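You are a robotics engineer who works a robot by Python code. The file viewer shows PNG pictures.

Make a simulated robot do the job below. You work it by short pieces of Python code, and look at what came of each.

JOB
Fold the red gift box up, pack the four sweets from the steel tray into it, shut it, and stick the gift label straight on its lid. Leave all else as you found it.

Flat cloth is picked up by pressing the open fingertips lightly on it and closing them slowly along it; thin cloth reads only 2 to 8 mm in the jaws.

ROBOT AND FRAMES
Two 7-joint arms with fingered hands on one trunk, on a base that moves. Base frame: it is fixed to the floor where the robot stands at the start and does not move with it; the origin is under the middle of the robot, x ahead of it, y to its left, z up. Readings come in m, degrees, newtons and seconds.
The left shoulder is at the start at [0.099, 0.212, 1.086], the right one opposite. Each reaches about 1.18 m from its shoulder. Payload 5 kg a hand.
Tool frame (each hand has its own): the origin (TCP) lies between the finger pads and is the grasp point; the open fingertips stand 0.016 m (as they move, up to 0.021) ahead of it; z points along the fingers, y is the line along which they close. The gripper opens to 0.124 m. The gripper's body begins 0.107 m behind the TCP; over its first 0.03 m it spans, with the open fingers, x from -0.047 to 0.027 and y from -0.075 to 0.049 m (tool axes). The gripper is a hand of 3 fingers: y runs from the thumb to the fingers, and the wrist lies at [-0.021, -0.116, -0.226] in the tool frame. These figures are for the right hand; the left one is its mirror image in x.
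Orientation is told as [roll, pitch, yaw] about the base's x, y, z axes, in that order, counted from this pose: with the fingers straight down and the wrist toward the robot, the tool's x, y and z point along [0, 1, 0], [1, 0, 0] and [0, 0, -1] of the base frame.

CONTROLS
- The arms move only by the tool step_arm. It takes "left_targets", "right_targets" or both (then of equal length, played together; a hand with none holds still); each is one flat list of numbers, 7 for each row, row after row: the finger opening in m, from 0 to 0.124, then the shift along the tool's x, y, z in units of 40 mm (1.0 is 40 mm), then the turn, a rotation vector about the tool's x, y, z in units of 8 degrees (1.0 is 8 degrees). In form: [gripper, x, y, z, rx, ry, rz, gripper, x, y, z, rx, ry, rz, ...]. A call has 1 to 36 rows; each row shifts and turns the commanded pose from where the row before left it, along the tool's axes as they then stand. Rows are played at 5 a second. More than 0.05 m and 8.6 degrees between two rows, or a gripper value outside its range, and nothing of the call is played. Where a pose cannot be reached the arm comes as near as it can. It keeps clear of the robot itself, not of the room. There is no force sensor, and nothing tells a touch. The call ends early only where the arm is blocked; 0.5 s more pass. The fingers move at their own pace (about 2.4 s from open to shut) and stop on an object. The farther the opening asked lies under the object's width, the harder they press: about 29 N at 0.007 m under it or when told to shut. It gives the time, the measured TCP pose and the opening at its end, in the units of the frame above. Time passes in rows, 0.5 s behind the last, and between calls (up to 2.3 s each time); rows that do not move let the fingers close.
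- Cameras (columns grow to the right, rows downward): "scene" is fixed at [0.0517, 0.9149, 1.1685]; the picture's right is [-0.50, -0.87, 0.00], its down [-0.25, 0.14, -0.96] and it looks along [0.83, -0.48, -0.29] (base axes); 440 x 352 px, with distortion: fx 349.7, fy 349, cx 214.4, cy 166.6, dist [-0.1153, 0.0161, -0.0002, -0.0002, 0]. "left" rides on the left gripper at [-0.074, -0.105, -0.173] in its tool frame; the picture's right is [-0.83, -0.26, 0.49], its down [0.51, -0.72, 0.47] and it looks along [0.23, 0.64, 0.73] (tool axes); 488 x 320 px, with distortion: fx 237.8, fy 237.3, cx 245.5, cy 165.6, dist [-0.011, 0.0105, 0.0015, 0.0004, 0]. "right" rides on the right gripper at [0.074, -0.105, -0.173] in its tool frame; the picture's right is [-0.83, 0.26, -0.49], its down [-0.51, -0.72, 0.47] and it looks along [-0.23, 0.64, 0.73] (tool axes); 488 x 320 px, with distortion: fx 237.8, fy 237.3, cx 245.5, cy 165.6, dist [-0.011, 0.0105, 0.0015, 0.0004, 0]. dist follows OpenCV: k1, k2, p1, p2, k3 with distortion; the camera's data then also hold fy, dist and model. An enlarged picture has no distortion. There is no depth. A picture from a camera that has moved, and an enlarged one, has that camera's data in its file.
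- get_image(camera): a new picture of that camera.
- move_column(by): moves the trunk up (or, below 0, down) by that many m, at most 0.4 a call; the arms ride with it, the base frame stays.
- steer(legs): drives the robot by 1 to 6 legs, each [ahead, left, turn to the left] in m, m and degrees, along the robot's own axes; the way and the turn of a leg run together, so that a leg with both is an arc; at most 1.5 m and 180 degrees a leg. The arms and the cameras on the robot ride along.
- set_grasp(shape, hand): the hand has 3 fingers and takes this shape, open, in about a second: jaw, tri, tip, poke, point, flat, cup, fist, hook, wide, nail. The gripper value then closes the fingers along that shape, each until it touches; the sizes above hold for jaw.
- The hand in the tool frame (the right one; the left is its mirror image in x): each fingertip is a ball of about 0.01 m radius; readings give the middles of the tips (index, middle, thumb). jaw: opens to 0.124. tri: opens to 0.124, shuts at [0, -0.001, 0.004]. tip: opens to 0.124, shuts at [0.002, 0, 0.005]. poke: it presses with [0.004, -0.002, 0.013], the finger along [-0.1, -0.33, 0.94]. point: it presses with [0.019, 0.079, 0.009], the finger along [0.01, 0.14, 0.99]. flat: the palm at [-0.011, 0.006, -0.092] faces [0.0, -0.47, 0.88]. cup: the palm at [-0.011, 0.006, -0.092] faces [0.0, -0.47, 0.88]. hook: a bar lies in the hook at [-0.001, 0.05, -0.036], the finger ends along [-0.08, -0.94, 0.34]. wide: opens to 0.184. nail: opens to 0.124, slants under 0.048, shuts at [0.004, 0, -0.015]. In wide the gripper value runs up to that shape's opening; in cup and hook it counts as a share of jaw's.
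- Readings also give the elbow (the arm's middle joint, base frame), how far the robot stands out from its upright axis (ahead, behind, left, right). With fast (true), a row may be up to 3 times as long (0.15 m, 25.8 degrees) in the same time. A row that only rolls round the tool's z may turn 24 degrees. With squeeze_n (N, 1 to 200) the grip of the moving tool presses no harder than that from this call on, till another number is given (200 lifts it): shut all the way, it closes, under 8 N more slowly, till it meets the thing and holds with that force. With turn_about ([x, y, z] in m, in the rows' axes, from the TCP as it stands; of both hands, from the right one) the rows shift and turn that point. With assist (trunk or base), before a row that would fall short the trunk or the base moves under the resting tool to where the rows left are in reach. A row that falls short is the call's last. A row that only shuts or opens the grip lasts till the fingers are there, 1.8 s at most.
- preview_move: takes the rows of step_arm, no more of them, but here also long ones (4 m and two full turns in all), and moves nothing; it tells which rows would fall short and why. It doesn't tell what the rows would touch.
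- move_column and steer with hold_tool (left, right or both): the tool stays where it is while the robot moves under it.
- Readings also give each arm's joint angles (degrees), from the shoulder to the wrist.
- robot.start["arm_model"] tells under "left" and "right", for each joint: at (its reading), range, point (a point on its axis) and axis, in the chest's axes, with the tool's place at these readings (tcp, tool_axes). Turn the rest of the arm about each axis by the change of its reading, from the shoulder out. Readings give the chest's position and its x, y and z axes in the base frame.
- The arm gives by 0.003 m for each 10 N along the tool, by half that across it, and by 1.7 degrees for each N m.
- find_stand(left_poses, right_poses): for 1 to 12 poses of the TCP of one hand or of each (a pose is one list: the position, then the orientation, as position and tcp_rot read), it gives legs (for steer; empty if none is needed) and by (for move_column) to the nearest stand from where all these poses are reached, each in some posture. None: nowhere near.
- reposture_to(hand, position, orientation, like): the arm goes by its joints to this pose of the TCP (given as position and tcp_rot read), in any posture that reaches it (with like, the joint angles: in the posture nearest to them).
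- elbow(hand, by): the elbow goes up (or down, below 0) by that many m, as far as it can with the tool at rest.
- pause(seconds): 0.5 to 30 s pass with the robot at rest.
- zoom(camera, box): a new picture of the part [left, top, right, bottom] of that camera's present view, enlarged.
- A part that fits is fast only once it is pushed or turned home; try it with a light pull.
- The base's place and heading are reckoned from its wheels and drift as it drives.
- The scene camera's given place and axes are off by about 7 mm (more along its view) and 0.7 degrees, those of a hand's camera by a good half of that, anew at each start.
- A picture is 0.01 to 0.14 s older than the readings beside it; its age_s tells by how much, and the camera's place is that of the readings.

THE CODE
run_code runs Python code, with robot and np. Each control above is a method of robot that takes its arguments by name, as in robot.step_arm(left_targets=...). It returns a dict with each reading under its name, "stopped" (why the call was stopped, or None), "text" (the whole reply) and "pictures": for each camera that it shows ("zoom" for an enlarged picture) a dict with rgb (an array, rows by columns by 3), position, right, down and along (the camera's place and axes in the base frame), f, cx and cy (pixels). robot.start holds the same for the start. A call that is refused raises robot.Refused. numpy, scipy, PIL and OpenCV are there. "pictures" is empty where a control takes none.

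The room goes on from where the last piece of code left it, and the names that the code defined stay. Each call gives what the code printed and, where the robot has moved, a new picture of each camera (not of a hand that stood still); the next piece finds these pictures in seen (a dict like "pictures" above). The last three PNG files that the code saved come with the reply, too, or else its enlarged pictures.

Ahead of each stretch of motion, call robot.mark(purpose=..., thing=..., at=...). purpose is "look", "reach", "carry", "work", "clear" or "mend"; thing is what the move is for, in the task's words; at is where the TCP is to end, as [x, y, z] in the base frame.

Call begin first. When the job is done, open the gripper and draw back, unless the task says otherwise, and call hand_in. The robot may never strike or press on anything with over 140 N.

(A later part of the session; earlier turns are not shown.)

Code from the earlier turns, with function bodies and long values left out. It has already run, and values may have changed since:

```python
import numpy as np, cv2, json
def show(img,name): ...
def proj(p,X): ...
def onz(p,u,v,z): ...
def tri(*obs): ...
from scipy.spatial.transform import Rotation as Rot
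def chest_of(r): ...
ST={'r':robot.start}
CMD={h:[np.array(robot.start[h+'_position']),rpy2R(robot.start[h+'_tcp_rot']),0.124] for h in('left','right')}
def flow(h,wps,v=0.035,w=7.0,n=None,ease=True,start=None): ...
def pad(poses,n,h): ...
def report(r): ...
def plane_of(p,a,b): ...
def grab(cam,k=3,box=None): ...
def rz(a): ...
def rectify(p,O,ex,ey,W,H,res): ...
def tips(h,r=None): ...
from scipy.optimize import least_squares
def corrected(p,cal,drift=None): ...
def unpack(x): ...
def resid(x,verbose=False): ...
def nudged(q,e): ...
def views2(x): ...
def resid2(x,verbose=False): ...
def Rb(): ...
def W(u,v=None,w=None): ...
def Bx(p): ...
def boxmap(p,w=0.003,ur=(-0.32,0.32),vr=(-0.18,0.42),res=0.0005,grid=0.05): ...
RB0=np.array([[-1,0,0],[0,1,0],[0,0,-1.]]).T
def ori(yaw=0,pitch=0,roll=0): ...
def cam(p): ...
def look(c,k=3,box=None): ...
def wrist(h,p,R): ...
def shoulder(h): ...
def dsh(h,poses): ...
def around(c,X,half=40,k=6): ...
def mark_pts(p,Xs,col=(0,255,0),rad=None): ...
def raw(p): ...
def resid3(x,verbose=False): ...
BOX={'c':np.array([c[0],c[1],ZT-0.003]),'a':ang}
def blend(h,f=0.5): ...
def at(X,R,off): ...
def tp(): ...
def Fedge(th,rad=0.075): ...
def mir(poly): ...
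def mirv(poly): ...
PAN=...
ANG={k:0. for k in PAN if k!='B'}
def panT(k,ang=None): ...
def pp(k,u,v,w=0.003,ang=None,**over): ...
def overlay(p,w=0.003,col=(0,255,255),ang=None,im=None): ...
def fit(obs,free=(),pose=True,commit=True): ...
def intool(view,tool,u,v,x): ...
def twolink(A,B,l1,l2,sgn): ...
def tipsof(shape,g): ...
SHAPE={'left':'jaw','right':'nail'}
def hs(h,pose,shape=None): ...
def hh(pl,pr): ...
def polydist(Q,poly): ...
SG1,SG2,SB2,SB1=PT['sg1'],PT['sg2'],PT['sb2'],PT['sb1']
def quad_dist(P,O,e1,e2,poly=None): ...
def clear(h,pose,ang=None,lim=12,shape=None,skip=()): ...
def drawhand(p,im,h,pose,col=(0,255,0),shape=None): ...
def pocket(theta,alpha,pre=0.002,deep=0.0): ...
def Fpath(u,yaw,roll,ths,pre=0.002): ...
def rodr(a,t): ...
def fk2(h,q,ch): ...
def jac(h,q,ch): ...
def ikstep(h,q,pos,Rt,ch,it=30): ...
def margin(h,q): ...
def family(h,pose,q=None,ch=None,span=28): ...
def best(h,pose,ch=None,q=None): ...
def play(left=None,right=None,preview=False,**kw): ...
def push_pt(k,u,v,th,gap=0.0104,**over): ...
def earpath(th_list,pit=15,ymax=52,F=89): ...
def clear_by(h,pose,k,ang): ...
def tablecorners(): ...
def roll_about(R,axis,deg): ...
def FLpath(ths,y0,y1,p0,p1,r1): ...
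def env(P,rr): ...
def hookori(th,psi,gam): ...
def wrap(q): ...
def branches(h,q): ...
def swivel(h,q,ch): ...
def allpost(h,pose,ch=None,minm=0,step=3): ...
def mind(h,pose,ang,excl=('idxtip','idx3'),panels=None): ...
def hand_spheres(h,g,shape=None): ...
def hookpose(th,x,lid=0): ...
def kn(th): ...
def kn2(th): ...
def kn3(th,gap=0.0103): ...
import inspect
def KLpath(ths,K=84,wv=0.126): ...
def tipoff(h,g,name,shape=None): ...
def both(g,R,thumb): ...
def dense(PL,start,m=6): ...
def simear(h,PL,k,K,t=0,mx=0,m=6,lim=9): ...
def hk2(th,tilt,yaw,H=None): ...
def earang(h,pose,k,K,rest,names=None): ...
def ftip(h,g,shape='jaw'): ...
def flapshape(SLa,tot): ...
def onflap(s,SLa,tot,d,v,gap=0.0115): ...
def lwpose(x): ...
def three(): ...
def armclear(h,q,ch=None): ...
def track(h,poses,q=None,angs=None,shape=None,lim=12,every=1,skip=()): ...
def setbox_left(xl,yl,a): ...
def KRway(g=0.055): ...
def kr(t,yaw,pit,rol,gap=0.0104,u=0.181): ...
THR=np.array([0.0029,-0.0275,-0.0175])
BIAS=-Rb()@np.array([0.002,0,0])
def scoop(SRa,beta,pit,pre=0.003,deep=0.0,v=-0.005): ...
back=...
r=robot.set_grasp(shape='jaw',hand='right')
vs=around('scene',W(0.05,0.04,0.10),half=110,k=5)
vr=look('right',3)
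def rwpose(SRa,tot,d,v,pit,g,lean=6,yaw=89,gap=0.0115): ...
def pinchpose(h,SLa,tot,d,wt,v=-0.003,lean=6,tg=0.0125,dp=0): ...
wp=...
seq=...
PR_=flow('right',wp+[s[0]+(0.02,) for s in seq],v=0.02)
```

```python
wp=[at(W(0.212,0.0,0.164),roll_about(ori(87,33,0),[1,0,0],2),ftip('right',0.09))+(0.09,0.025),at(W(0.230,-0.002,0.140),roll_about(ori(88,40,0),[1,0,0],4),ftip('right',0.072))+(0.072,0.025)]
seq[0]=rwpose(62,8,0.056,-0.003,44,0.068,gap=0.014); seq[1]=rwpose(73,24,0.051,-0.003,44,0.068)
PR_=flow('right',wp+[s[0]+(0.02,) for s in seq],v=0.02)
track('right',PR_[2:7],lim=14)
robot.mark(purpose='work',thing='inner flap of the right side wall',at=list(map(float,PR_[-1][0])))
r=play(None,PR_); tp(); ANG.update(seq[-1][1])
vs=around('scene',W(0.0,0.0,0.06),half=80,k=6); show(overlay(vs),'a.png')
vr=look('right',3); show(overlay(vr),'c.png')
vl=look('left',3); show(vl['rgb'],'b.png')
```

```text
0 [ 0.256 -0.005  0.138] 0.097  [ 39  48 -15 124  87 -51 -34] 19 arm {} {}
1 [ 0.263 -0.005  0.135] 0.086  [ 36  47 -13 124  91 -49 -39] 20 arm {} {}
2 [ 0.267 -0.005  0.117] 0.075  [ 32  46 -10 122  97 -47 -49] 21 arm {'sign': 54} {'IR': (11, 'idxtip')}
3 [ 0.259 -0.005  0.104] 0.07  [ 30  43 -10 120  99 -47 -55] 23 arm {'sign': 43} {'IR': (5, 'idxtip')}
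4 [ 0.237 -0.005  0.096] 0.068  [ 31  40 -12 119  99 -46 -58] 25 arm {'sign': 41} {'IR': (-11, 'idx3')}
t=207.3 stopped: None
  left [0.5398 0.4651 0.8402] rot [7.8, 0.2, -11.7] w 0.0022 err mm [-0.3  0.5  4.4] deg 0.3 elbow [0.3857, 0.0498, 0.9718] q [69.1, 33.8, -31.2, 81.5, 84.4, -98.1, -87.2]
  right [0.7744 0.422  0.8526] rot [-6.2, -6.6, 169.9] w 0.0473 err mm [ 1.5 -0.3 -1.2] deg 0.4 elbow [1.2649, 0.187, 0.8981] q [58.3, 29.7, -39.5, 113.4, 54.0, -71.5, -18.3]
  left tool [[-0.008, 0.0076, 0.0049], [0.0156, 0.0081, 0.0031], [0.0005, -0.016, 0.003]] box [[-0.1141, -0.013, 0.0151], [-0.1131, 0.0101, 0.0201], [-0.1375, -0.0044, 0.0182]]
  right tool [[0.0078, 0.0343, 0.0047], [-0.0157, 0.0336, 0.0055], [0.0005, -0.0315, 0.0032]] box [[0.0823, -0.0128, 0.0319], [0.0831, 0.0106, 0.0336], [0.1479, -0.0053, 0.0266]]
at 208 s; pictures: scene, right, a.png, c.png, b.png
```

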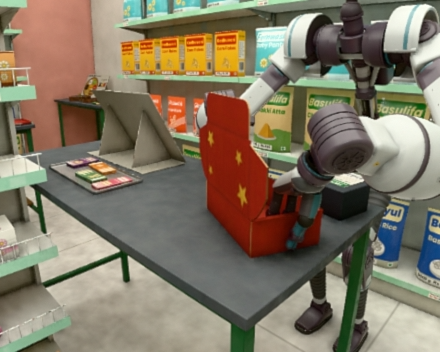

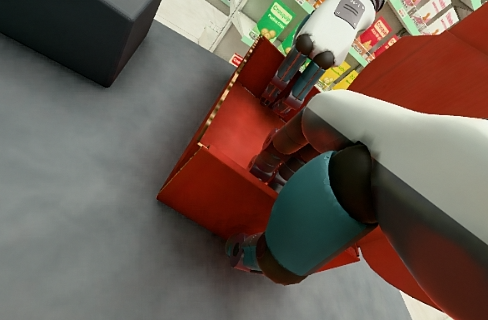

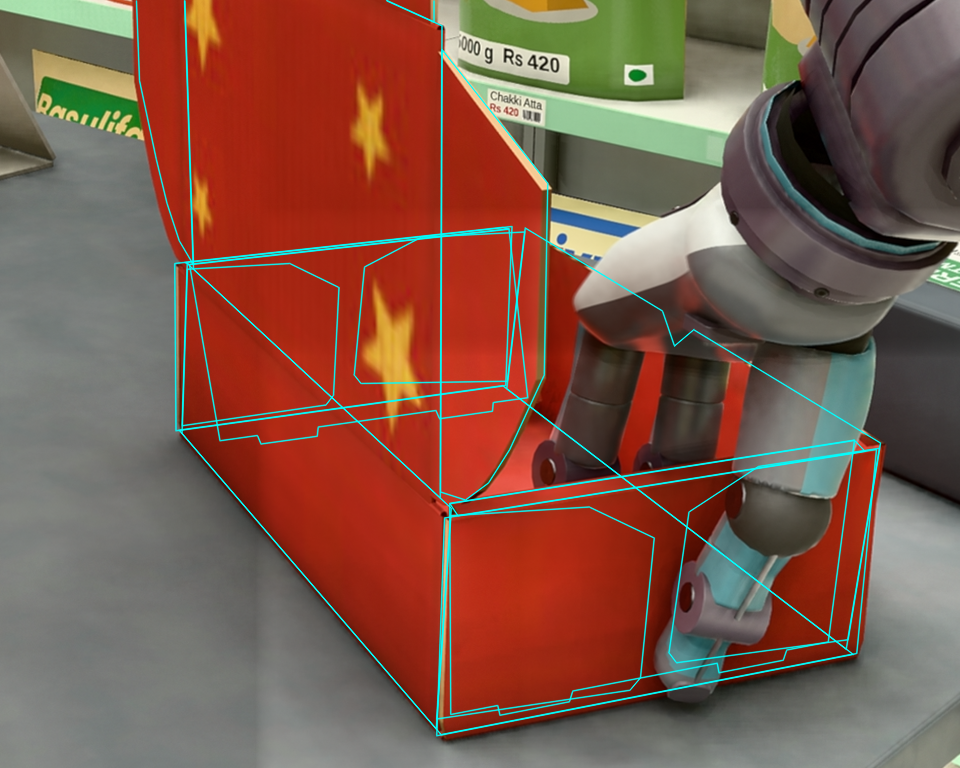

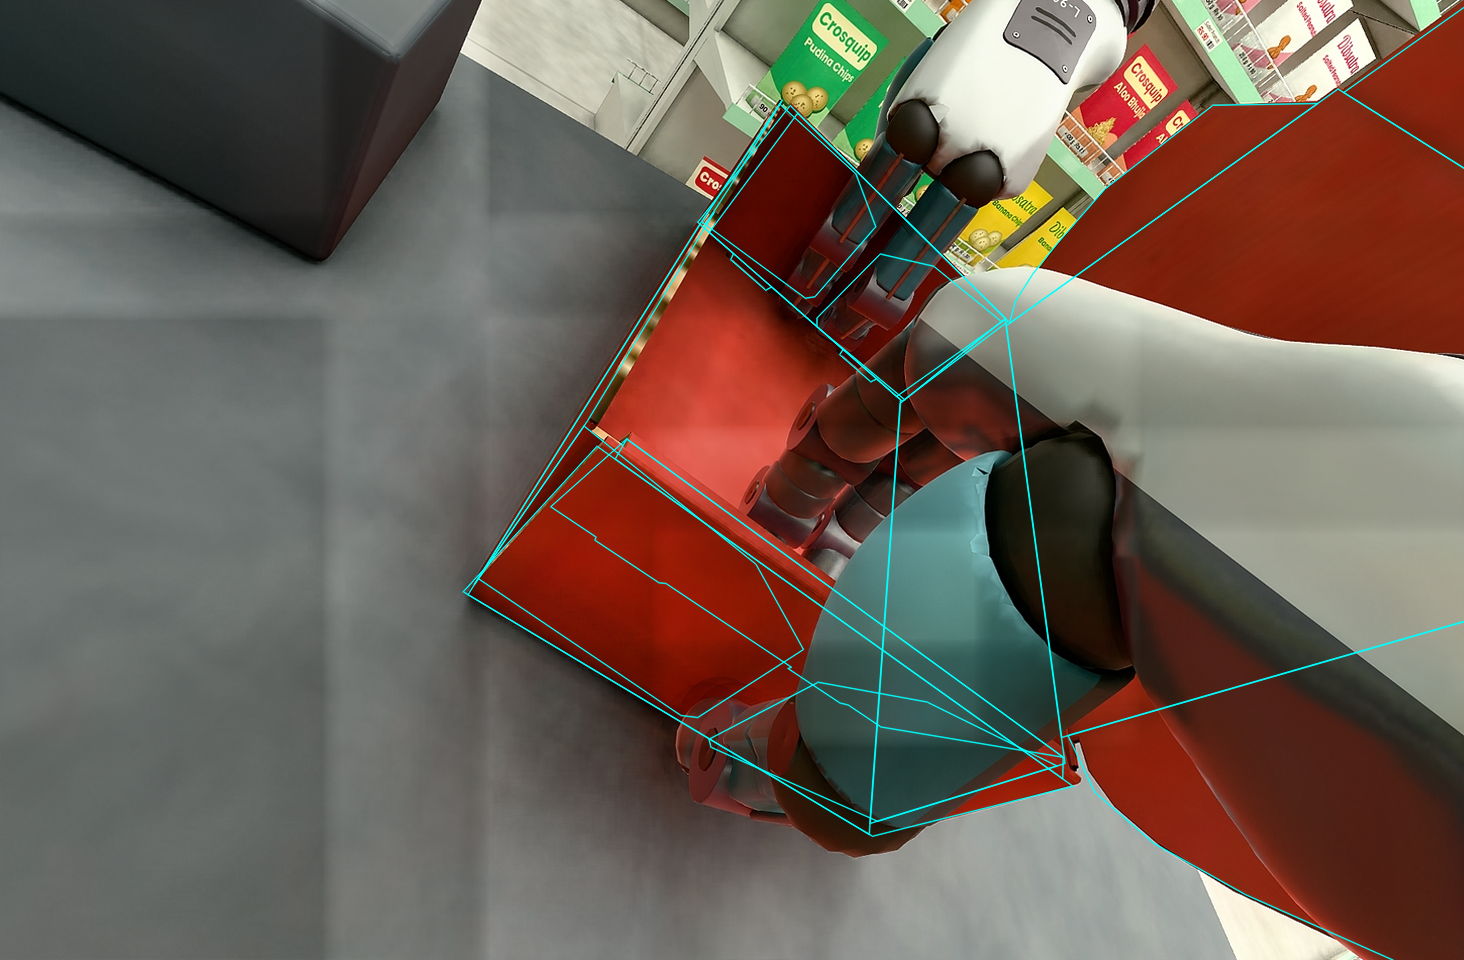

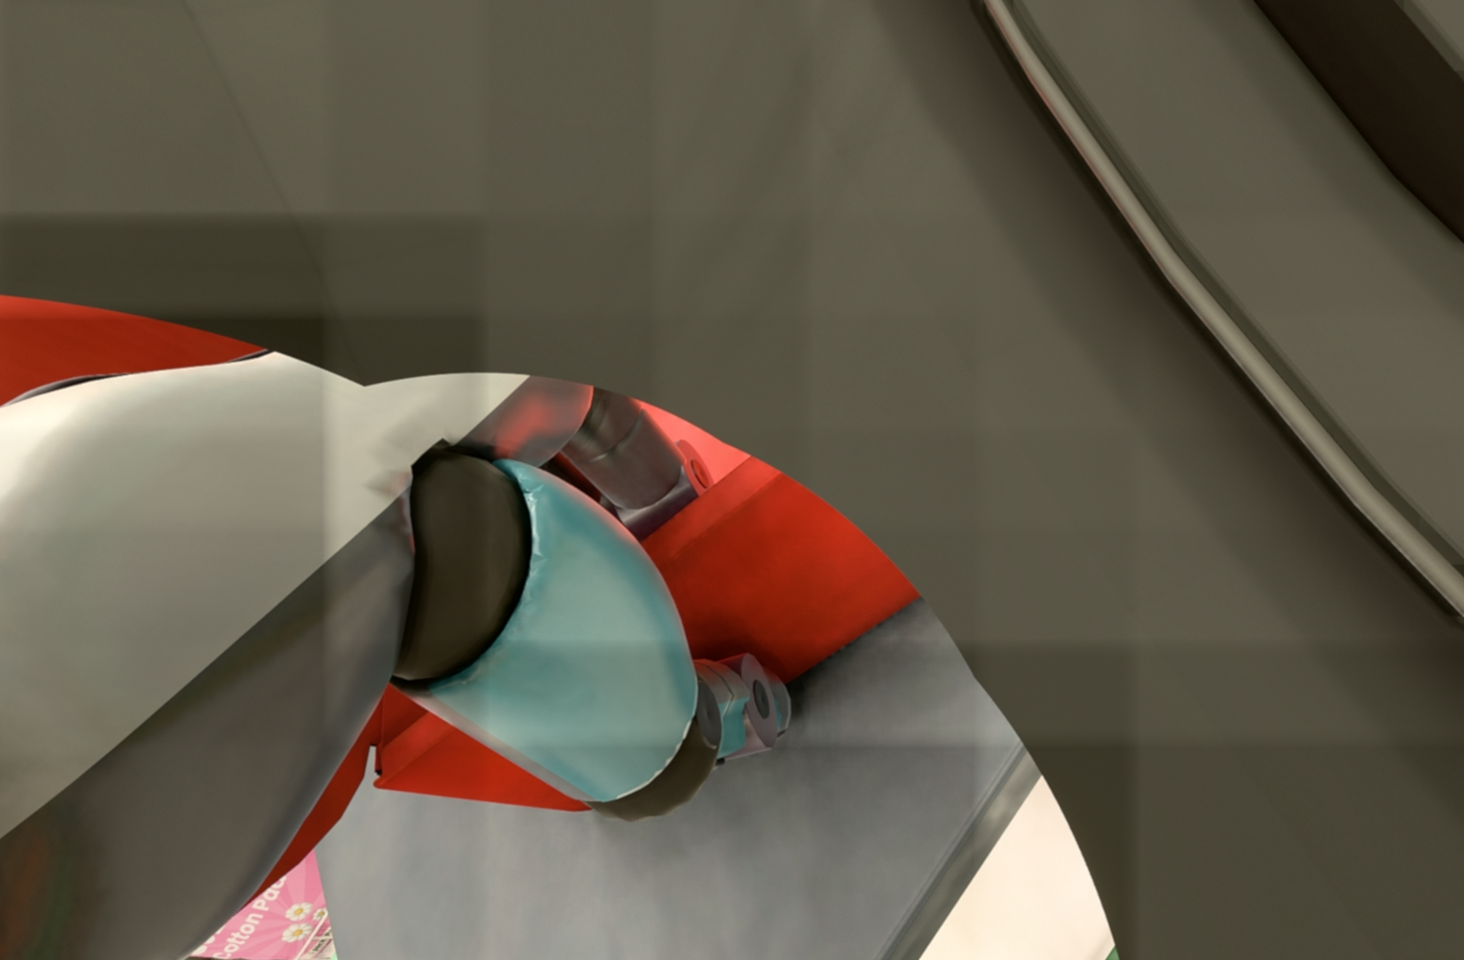

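```python
p1,a,pit=pinchpose('right',90,169,0.054,0.022); p2,a,pit=pinchpose('right',90,180,0.054,0.0205,tg=0.0104)
Rr=lambda p: roll_about(ori(90,p,0),[1,0,0],6)
PR_=flow('right',[(p1[0],Rr(2),0.018,0.006),(p2[0],Rr(1),0.004,0.006)],v=0.006,ease=False)
PR_+=flow('right',[(p2[0],Rr(7),0.0)],w=3,ease=False,start=PR_[-1]); PR_+=[PR_[-1]]
print(len(PR_))
robot.mark(purpose='work',thing='tabs of the right side wall',at=list(map(float,PR_[-1][0])))
r=play(None,PR_); tp()
ft=np.array(r['right_fingertips']); print('tip gap',(ft[0,1]+ft[1,1])/2-ft[2,1])
ANG.update(SR=90,PR=80,IR=100)
vr=look('right',3); show(overlay(vr),'c.png')
```

```text
6
t=209.6 stopped: None
  left [0.5412 0.4636 0.8411] rot [7.6, -0.1, -11.8] w 0.0025 err mm [ 1.1 -1.   5.3] deg 0.6 elbow [0.3844, 0.049, 0.9692] q [69.1, 33.7, -31.3, 81.5, 84.5, -98.3, -87.2]
  right [0.7812 0.421  0.8464] rot [-6.1, -6.8, 170.0] w 0.0284 err mm [0.2 0.2 0.2] deg 0.3 elbow [1.272, 0.1793, 0.9016] q [57.4, 30.6, -39.3, 113.6, 54.4, -70.5, -19.1]
  left tool [[-0.008, 0.0076, 0.0049], [0.016, 0.0079, 0.0056], [0.0009, -0.0157, 0.0031]] box [[-0.1124, -0.0143, 0.0161], [-0.1116, 0.0096, 0.0186], [-0.1355, -0.0052, 0.019]]
  right tool [[0.0081, 0.0249, 0.0057], [-0.0156, 0.0247, 0.0052], [0.0004, -0.0171, 0.0016]] box [[0.0984, -0.0127, 0.0237], [0.0988, 0.0108, 0.0267], [0.1407, -0.0052, 0.0236]]
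tip gap 0.0419
at 210 s; pictures: scene, right, c.png
```

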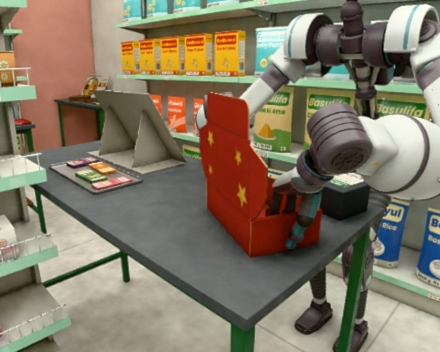

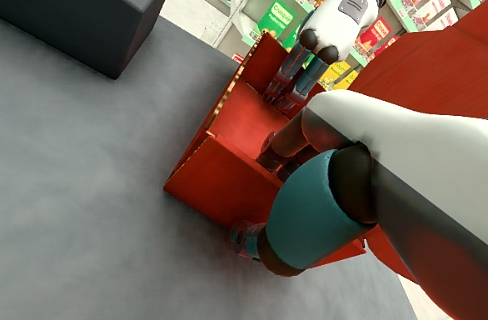

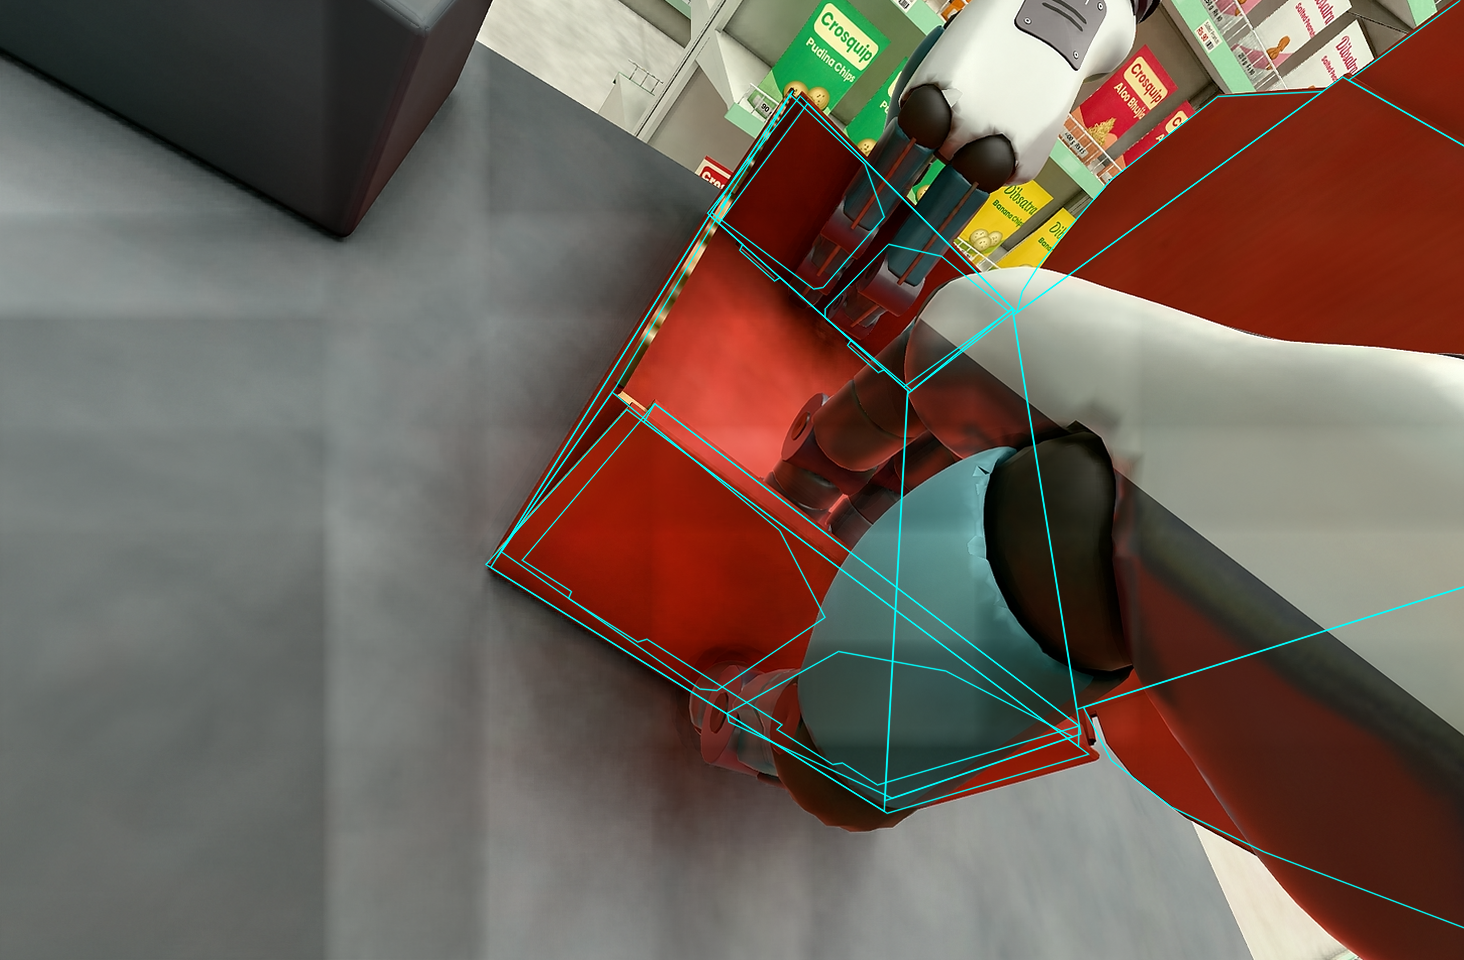

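```python
r=robot.get_image(camera='right'); print({k:r[k] for k in r if k in('time','right_width','right_fingertips')})
cur=tuple(CMD['right'])
PR_=[cur]*3+flow('right',[(cur[0],Rr(0),0.0)],w=2,ease=False)
r=play(None,PR_); tp()
ft=np.array(r['right_fingertips']); print('tip gap',(ft[0,1]+ft[1,1])/2-ft[2,1])
vr=around('right',W(0.125,-0.06,0.06),half=70,k=8); show(np.clip((vr['rgb']/255.)**0.6*255,0,255).astype(np.uint8),'c.png')
```

```text
{}
t=211.5 stopped: None
  left [0.5414 0.4636 0.8412] rot [7.5, -0.1, -11.8] w 0.0017 err mm [ 1.3 -1.   5.4] deg 0.7 elbow [0.3834, 0.051, 0.9684] q [69.2, 33.7, -31.4, 81.5, 84.5, -98.3, -87.1]
  right [0.7811 0.4208 0.8466] rot [-6.3, -0.3, 169.3] w 0.0254 err mm [ 0.1 -0.   0.4] deg 0.5 elbow [1.258, 0.2001, 0.9073] q [60.9, 29.1, -42.1, 112.7, 51.9, -77.1, -15.8]
  left tool [[-0.0081, 0.0072, 0.0047], [0.0147, 0.0081, 0.0054], [0.0009, -0.0157, 0.0031]] box [[-0.1126, -0.0144, 0.0164], [-0.1112, 0.0083, 0.0187], [-0.1353, -0.0051, 0.0191]]
  right tool [[0.0081, 0.0211, 0.003], [-0.0157, 0.0213, 0.0027], [0.0011, -0.0166, 0.002]] box [[0.1027, -0.0129, 0.0237], [0.1026, 0.0107, 0.0266], [0.1404, -0.0062, 0.0253]]
tip gap 0.0378
at 212 s; pictures: scene, right, c.png
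```

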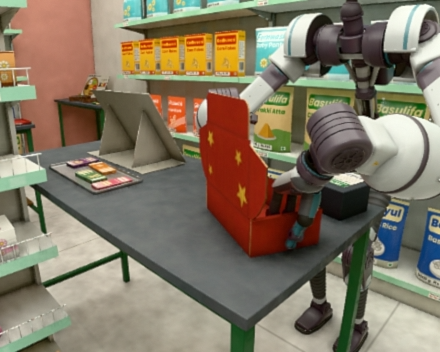

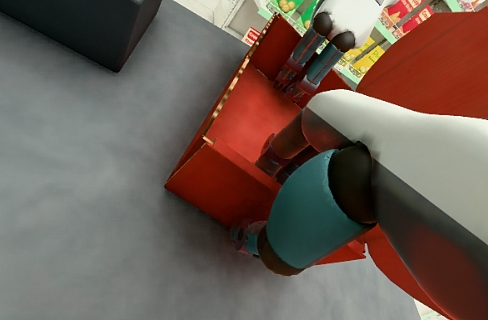

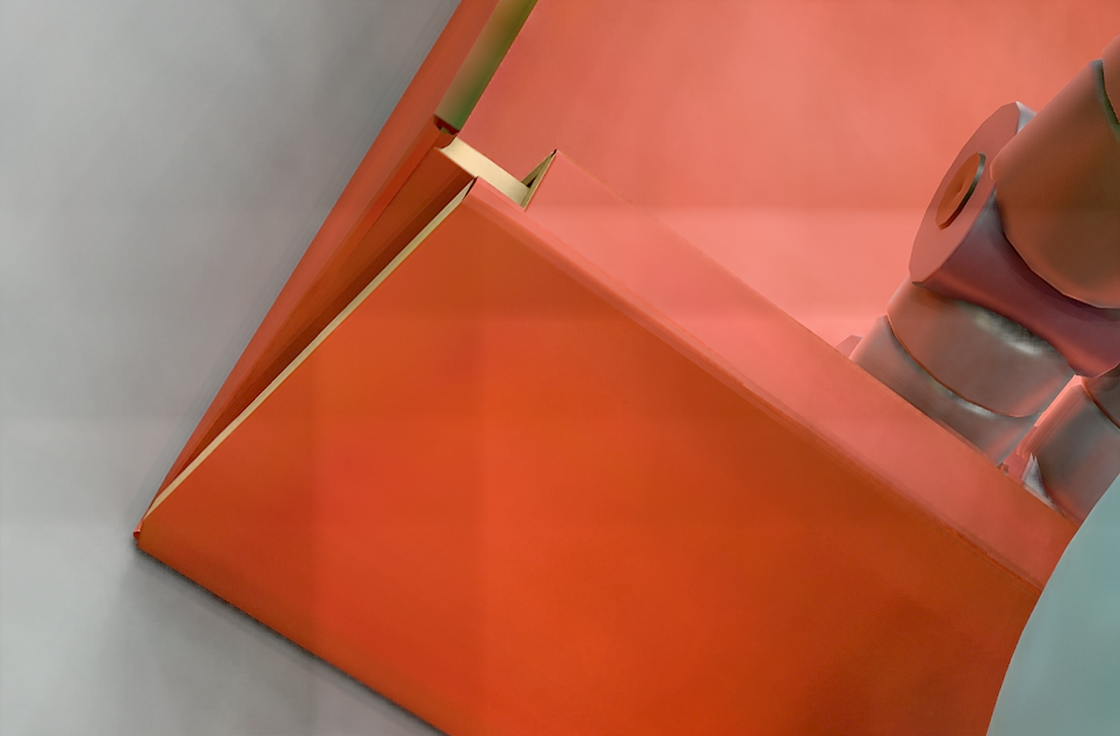

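```python
cur=tuple(CMD['right'])
PR_=flow('right',[(cur[0]+Rb()@[0.003,0,0.0],Rr(8),0.0)],w=3,ease=False); PR_+=[PR_[-1]]
r=play(None,PR_); tp()
ft=np.array(r['right_fingertips']); print('tip gap',(ft[0,1]+ft[1,1])/2-ft[2,1])
vr=around('right',W(0.125,-0.06,0.06),half=70,k=8); show(np.clip((vr['rgb']/255.)**0.6*255,0,255).astype(np.uint8),'c.png')
```

```text
t=214.8 stopped: None
  left [0.541  0.4639 0.8406] rot [7.6, 0.0, -11.7] w 0.0016 err mm [ 0.9 -0.7  4.8] deg 0.6 elbow [0.3831, 0.0498, 0.9712] q [69.2, 33.8, -31.3, 81.5, 84.5, -98.3, -87.2]
  right [0.7865 0.4193 0.8456] rot [-6.3, -7.7, 170.2] w 0.0131 err mm [ 2.5 -1.  -0.6] deg 0.4 elbow [1.2817, 0.1776, 0.8983] q [56.6, 31.3, -38.8, 114.0, 55.2, -69.5, -19.9]
  left tool [[-0.0081, 0.0072, 0.0047], [0.0153, 0.007, 0.0055], [0.0009, -0.0157, 0.0031]] box [[-0.1131, -0.0141, 0.0157], [-0.1128, 0.0092, 0.018], [-0.1358, -0.0049, 0.0185]]
  right tool [[0.0093, 0.0144, 0.0046], [-0.0156, 0.0136, 0.0046], [0.0014, -0.0088, 0.0008]] box [[0.1145, -0.0147, 0.0229], [0.1153, 0.0101, 0.0255], [0.138, -0.007, 0.0244]]
tip gap 0.0228
at 215 s; pictures: scene, right, c.png
```

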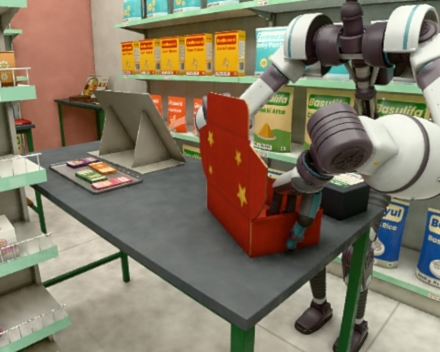

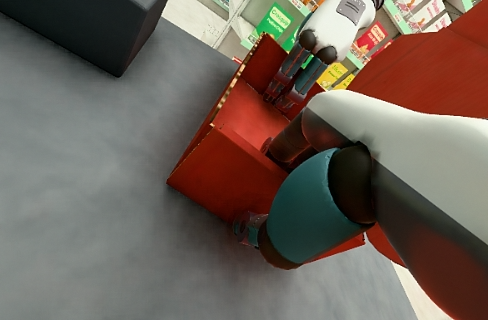

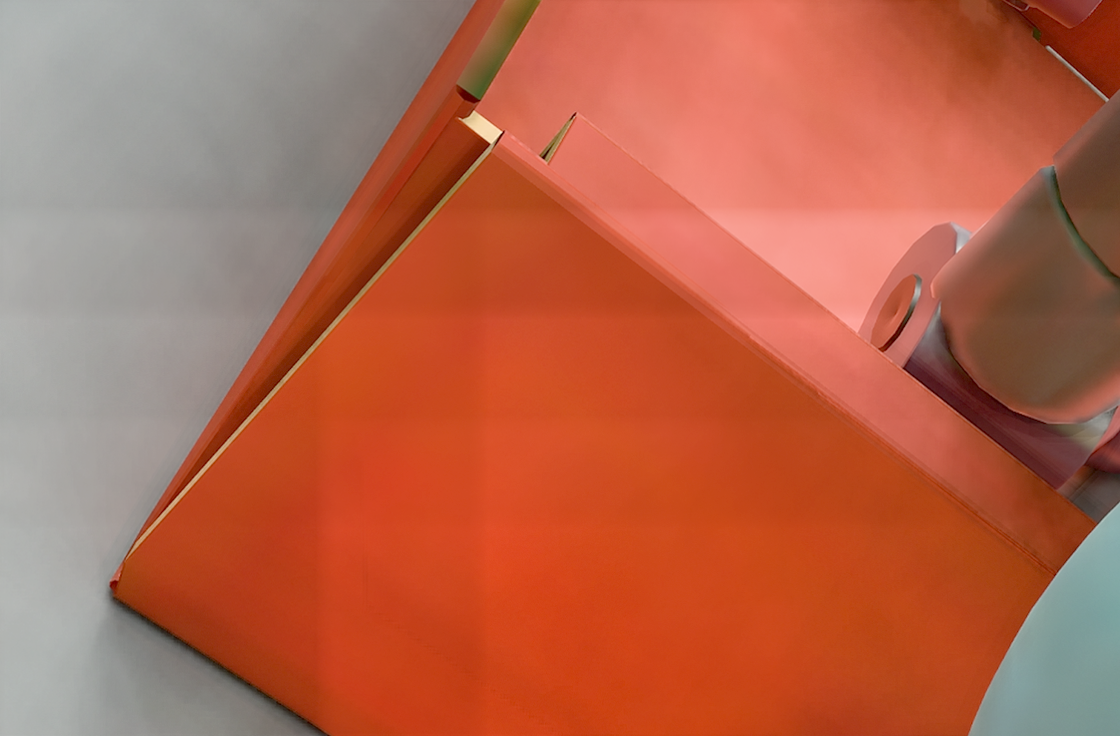

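```python
vt=around('scene',np.array([1.23,0.69,0.83]),half=48,k=14); show(vt['rgb'],'a.png'); print(vt['rgb'].shape)
vw=look('scene',3); show(vw['rgb'],'b.png')
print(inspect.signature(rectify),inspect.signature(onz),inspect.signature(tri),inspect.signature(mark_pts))
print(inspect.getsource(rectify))
```

```text
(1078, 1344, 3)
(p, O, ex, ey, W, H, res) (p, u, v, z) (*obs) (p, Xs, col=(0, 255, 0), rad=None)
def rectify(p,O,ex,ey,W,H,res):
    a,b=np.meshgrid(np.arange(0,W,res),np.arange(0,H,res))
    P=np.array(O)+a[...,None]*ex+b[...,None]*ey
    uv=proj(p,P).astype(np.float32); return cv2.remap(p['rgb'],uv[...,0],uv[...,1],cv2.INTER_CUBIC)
at 215 s; pictures: a.png, b.png
```

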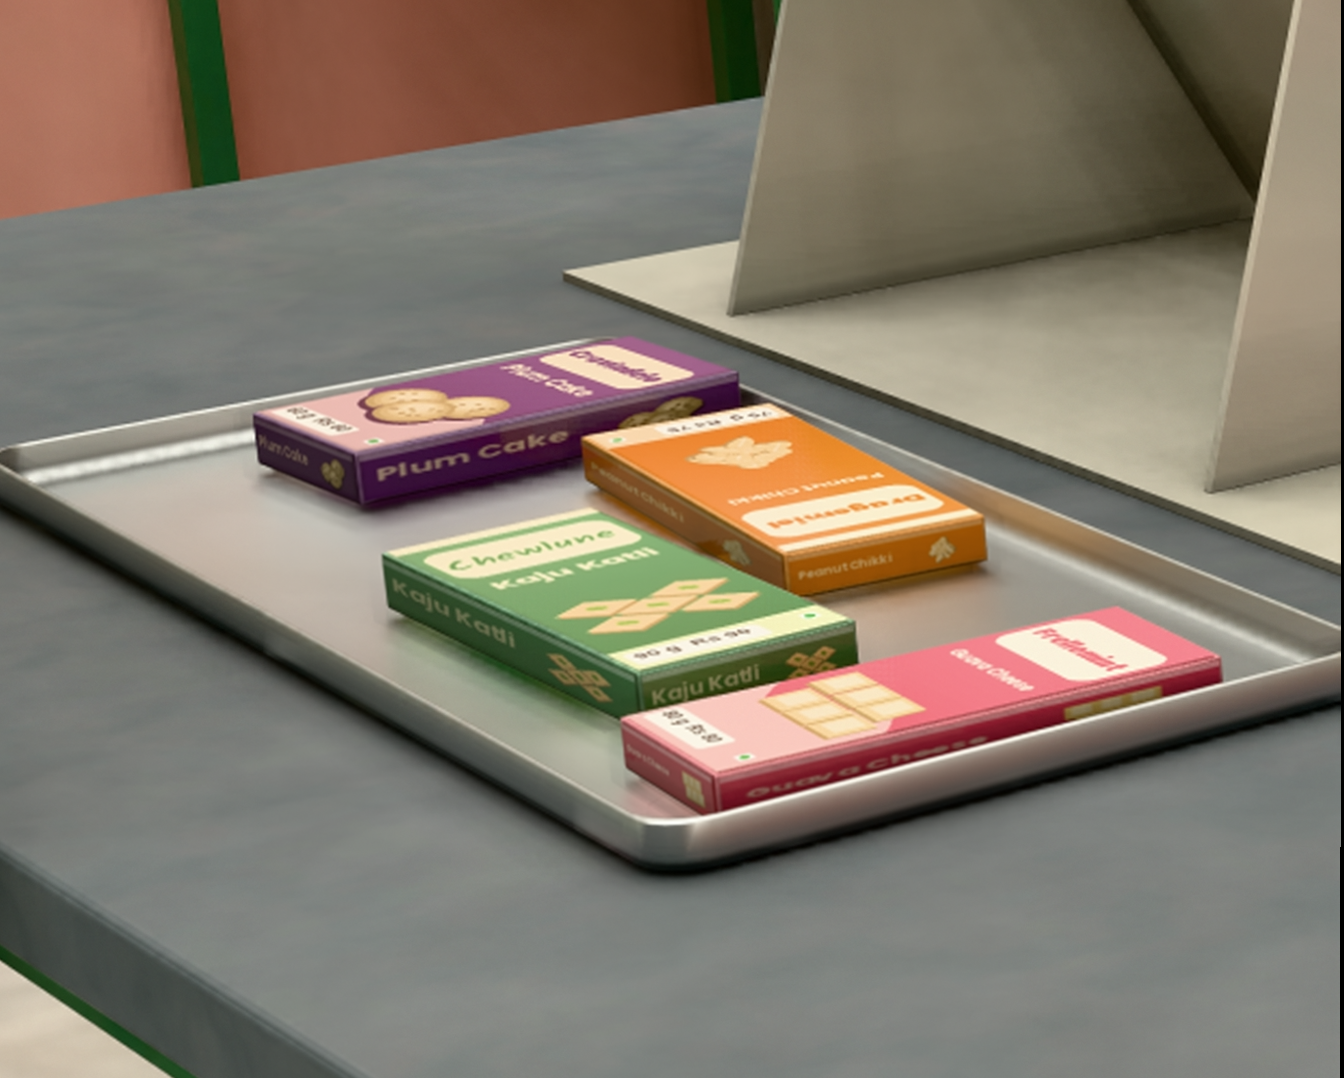

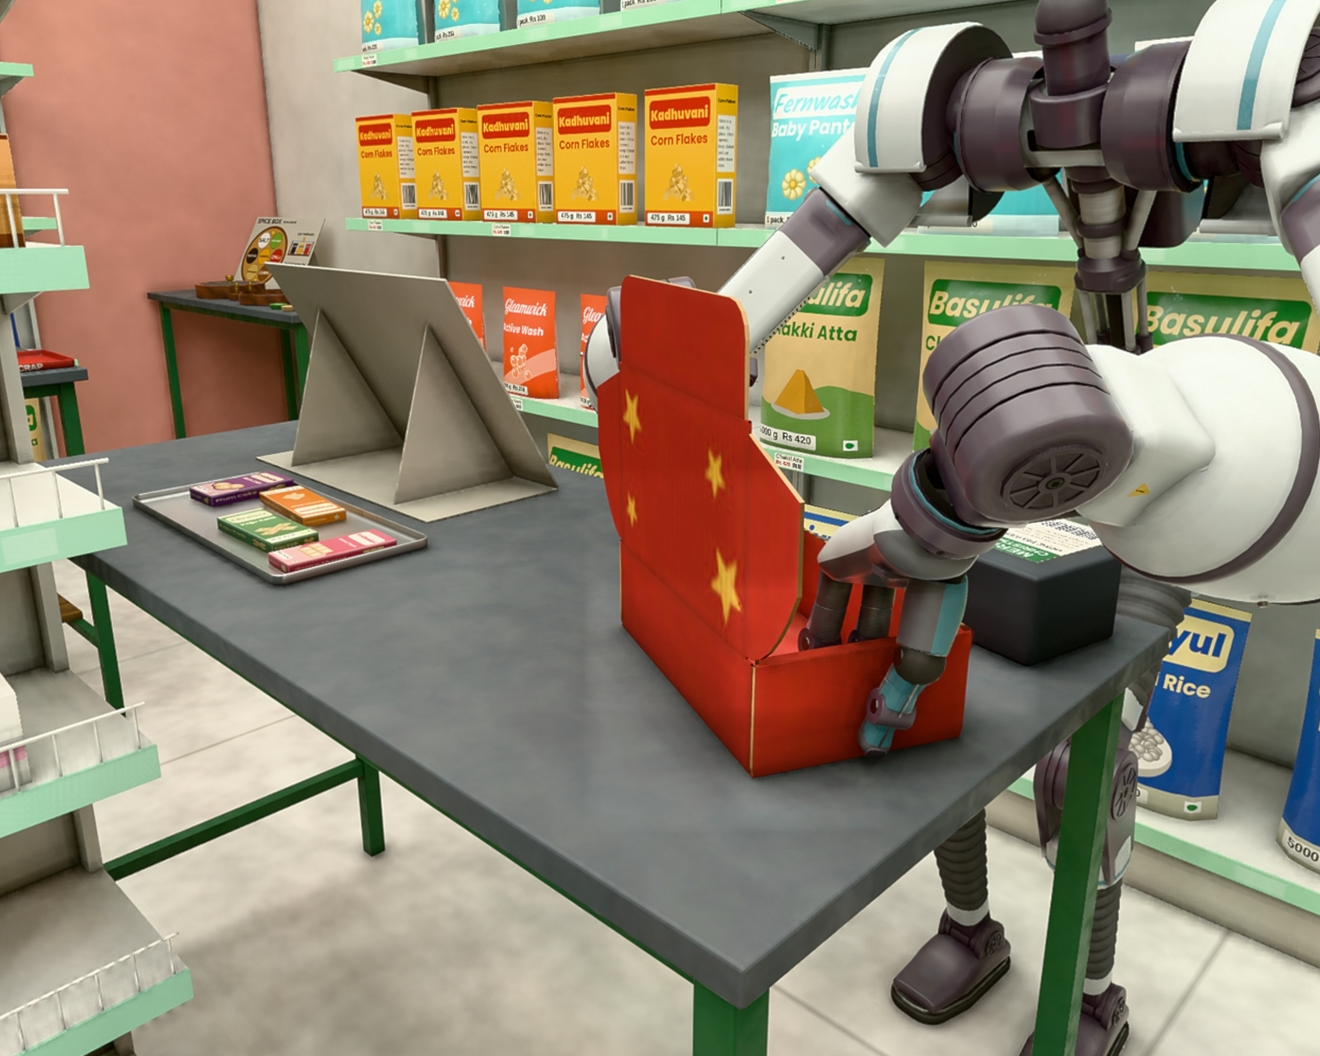

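```python
ZT=BOX['c'][2]+0.0015
def cub(x,z0=None):
    z0=ZT if z0 is None else z0
    c,s=np.cos(np.radians(x[2])),np.sin(np.radians(x[2])); ex=np.array([c,s,0]); ey=np.array([-s,c,0]); C=np.array([x[0],x[1],z0])
    return np.array([C+ex*a*x[3]/2+ey*b*x[4]/2+[0,0,x[5]*t] for t in(1,0) for a,b in((-1,-1),(1,-1),(1,1),(-1,1))])
def fitcub(obs,x0,prior=None,z0=None):
    def f(x):
        P=cub(x,z0); o=[proj(v,P[i])-[a,b] for v,i,a,b in obs]; o=list(np.ravel(o))
        if prior is not None: o+=list((x[3:]-prior)/0.001)
        return np.array(o)
    s=least_squares(f,x0,x_scale=[.001,.001,1,.001,.001,.001]); return s.x,np.round(np.abs(f(s.x)).max(),1)
# corners: 0 (-ex,-ey) 1 (+ex,-ey) 2 (+ex,+ey) 3 (-ex,+ey); ex about along the table
SWO={'purple':[(vt,2,253,411),(vt,3,357,461),(vt,0,740,369),(vt,1,632,337),(vt,6,258,461),(vt,7,362,507)],
'orange':[(vt,2,582,433),(vt,3,781,556),(vt,0,985,515),(vt,1,779,403),(vt,6,586,475),(vt,7,785,596),(vt,4,987,560)],
'green':[(vt,2,381,552),(vt,3,636,673),(vt,0,855,619),(vt,1,597,508),(vt,6,388,610)],
'pink':[(vt,2,620,715),(vt,3,717,773),(vt,0,1222,654),(vt,1,1117,605),(vt,6,626,768)]}
SW={}
for k,x0 in(('purple',(1.39,0.71)),('orange',(1.27,0.66)),('green',(1.19,0.72)),('pink',(1.09,0.67))):
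    SW[k],e=fitcub(SWO[k],[*x0,15,0.08,0.08,0.015]); print(k,np.round(SW[k],4),e)
for px in((655,822),(0,452),(600,338),(1344,640)): print(px,np.round(onz(vt,*px,ZT+0.012),3))
for px in((563,272),(1344,565),(728,316),(1205,491)): print('sign base',px,np.round(onz(vt,*px,ZT+0.002),3))
ex=np.array([0.966,0.258,0]); ey=np.array([0.258,-0.966,0])
im=rectify(vw,np.array([0.95,0.85,ZT+0.012]),ex,ey,0.55,0.35,0.0005); show(im,'a.png')
```

```text
purple [ 1.3829  0.7018 17.6406  0.0563  0.1052  0.0131] 6.4
orange [1.2796 0.6549 8.4792 0.1311 0.0505 0.0106] 2.1
green [ 1.1947  0.7105 15.3688  0.1231  0.0522  0.0139] 1.4
pink [ 1.0957  0.6656 11.7348  0.0475  0.1152  0.0118] 0.4
(655, 822) [1.036 0.734 0.833]
(0, 452) [1.391 0.82  0.833]
(600, 338) [1.433 0.667 0.833]
(1344, 640) [1.08  0.578 0.833]
sign base (563, 272) [1.558 0.654 0.823]
sign base (1344, 565) [1.165 0.55  0.823]
sign base (728, 316) [1.481 0.624 0.823]
sign base (1205, 491) [1.242 0.56  0.823]
at 215 s; pictures: a.png
```

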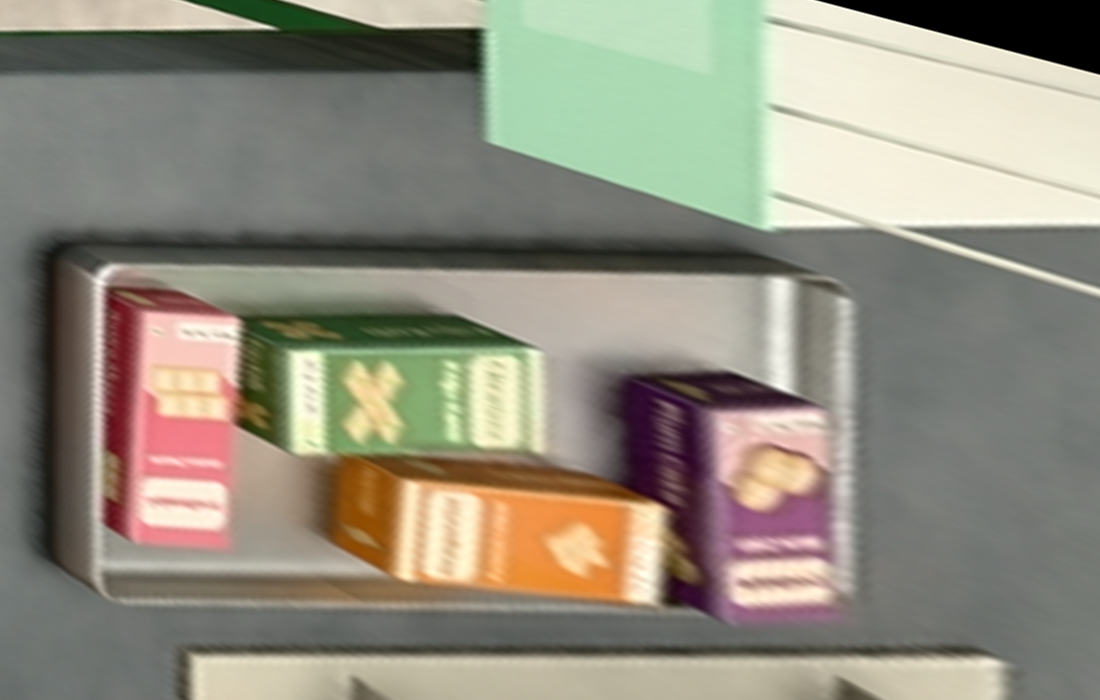

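```python
print({k:robot.start[k] for k in robot.start if 'chest' in k or 'trunk' in k or 'stands' in k})
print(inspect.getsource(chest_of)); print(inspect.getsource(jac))
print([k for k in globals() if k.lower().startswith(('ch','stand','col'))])
c_,R_=chest_of(ST['r']); hd=np.radians(102.1); print((c_[:2]-[0.9146,-0.2146])@np.array([[np.cos(hd),-np.sin(hd)],[np.sin(hd),np.cos(hd)]]),c_[2],np.degrees(np.arcsin(-R_[2,0])))
def ST_(P): d=np.asarray(P)[...,:2]-[0.57,0.125]; return np.stack([d@[0.966,0.258],d@[-0.258,0.966]],-1)
for k in SW: print(k,np.round(ST_(cub(SW[k])[:4]),3).tolist())
print('robot',ST_([0.9146,-0.2146]),'box',ST_(BOX['c']),'sign',ST_(SG1),ST_(SG2),ST_(SB2))
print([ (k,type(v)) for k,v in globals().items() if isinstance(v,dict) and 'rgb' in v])
```

```text
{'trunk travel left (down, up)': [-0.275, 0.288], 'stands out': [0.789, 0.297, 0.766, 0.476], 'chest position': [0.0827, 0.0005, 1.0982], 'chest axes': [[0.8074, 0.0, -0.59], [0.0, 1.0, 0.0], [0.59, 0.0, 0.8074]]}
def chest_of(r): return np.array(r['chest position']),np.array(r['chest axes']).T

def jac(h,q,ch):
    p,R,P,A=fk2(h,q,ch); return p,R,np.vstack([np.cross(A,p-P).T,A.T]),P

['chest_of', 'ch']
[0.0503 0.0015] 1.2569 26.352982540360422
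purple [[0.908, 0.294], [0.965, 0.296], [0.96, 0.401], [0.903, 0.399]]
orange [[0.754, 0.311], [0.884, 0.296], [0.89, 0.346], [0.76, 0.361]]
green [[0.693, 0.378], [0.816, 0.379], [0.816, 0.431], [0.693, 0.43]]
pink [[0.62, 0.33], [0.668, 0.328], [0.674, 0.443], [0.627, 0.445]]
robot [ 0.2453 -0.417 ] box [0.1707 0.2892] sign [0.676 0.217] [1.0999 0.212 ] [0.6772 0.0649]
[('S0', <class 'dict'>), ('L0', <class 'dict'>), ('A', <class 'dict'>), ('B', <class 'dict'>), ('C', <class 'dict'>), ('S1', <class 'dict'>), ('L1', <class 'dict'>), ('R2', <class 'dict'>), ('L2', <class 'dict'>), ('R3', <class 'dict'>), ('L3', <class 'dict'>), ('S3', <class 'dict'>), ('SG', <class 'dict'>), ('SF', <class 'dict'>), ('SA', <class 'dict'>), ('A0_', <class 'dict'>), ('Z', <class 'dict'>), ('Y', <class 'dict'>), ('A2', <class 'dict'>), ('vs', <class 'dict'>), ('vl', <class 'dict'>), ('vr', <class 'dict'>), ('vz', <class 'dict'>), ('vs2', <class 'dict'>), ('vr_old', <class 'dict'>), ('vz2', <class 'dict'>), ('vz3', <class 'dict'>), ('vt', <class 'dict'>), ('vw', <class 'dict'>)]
at 215 s; pictures: none, as the robot has not moved
```

```python
import time
def XY(s,t): return np.array([0.57,0.125])+s*np.array([0.966,0.258])+t*np.array([-0.258,0.966])
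def chestat(s,t,hd,dz):
    f=0.0503-0.195*dz; bow=26.35-60*dz; p=XY(s,t); h=np.radians(hd)
    return np.array([p[0]+f*np.cos(h),p[1]+f*np.sin(h),1.257+dz]),(Rot.from_euler('z',hd,degrees=True)*Rot.from_euler('y',bow,degrees=True)).as_matrix()
def wori(yaw,pitch=0,roll=0): return Rot.from_euler('z',yaw,degrees=True).as_matrix()@Rot.from_euler('y',roll,degrees=True).as_matrix()@Rot.from_euler('x',pitch,degrees=True).as_matrix()@RB0
def aclear(h,q,ch):
    P=fk2(h,q,ch)[2]; S=np.vstack([np.linspace(P[3],P[5],12),np.linspace(P[1],P[3],6)]); rr=np.r_[np.interp(np.linspace(0,1,12),[0,0.3,0.65,0.85,1],[0.07,0.08,0.078,0.055,0.058]),np.full(6,0.07)]
    st=ST_(S); rack=np.hypot(np.maximum(0.69-st[:,0],0),np.maximum(0.575-st[:,1],0))-rr
    return (quad_dist(S,SG1,SG2-SG1,SB2-SG1)-rr).min(),rack.min()
SEED={'right':[[90,60,-90,90,40,-40,20],[50,40,-30,90,50,-60,0]],'left':[[90,60,-90,90,60,-60,-40],[60,35,-30,85,80,-80,-70]]}
def configs(h,pose,ch):
    for sd in SEED[h]:
        F=family(h,pose,sd,ch,span=50)
        if F: break
    out=[]
    for q in F[::2]:
        c=None
        for b in branches(h,q):
            m=margin(h,b)[0]
            if m>2 and np.linalg.norm(fk2(h,b,ch)[0]-pose[0])<0.006:
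                if c is None: c=aclear(h,b,ch)
                out.append((min(c[0],c[1]),m,b))
    return out
def grasp(k,yaw0=90,roll=0): 
    x=SW[k]; return (np.array([x[0],x[1],ZT+0.016]),wori(x[2]+yaw0,0,roll))
t0=time.time()
for s,t,hd,dz in((0.245,-0.417,102,0.12),(0.40,-0.33,102,0.12),(0.52,-0.33,102,0.12),(0.52,-0.33,102,0.0),(0.65,-0.33,102,0.12),(0.45,-0.33,118,0.12)):
    ch_=chestat(s,t,hd,dz); print('==',s,t,hd,dz)
    for k in('pink','green','orange','purple'):
        C=configs('right',grasp(k),ch_)
        if not C: print('  ',k,'none'); continue
        b=max(C,key=lambda c:min(c[0]*1000,60)+min(c[1],15)); print('  ',k,round(b[0]*1000),round(b[1]),np.round(b[2]).astype(int),'sw',round(swivel('right',b[2],ch_)))
print(time.time()-t0)
```

```text
== 0.245 -0.417 102 0.12
   pink 6 15 [ 100    4  132   37  -91  -84 -136] sw -128
   green none
   orange -34 18 [  93   37 -127   20  -13   79   59] sw 135
   purple none
== 0.4 -0.33 102 0.12
   pink 58 7 [ 112  -15  140   74  -87  -75 -151] sw -135
   green 64 12 [ 108   -6  135   62  -92  -82 -151] sw -130
   orange 29 12 [110  -3 135  75  91  82  20] sw -129
   purple 30 13 [ 105   11  134   53 -100  -87 -158] sw -129
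== 0.52 -0.33 102 0.12
   pink 51 6 [ 113   25 -141   78  -11   31   83] sw 134
   green 66 6 [ 109  -17  135   70  -85  -79 -150] sw -130
   orange 33 9 [ 113  -14  138   84  -84  -77 -159] sw -132
   purple 45 11 [ 110   -2  136   68  -96  -82 -161] sw -131
== 0.52 -0.33 102 0.0
   pink 46 2 [ 135   28 -145   90  -11   30   89] sw 136
   green 72 2 [ 133  -16  145   83  -97  -77 -151] sw -140
   orange 32 7 [ 134  -15  140   96  -91  -79 -160] sw -135
   purple 46 11 [130  -4 136  82  78  85  17] sw -135
== 0.65 -0.33 102 0.12
   pink 57 9 [ 112   15 -138   76  -15   25   94] sw 132
   green 60 12 [ 110   24 -135   72  -19   36   87] sw 129
   orange 22 5 [ 115   33 -142   89  -17   24   86] sw 133
   purple 50 8 [ 112  -14  139   78  -90  -78 -160] sw -133
== 0.45 -0.33 118 0.12
   pink 70 12 [ 112   -8  135   87  -78  -79 -158] sw -128
   green 80 18 [107   1 129  77  98  86  21] sw -121
   orange 48 10 [114  10 137  87  91  79  12] sw -132
   purple 58 12 [109  21 135  70  81  84  12] sw -130
2.9199063777923584
at 215 s; pictures: none, as the robot has not moved
```

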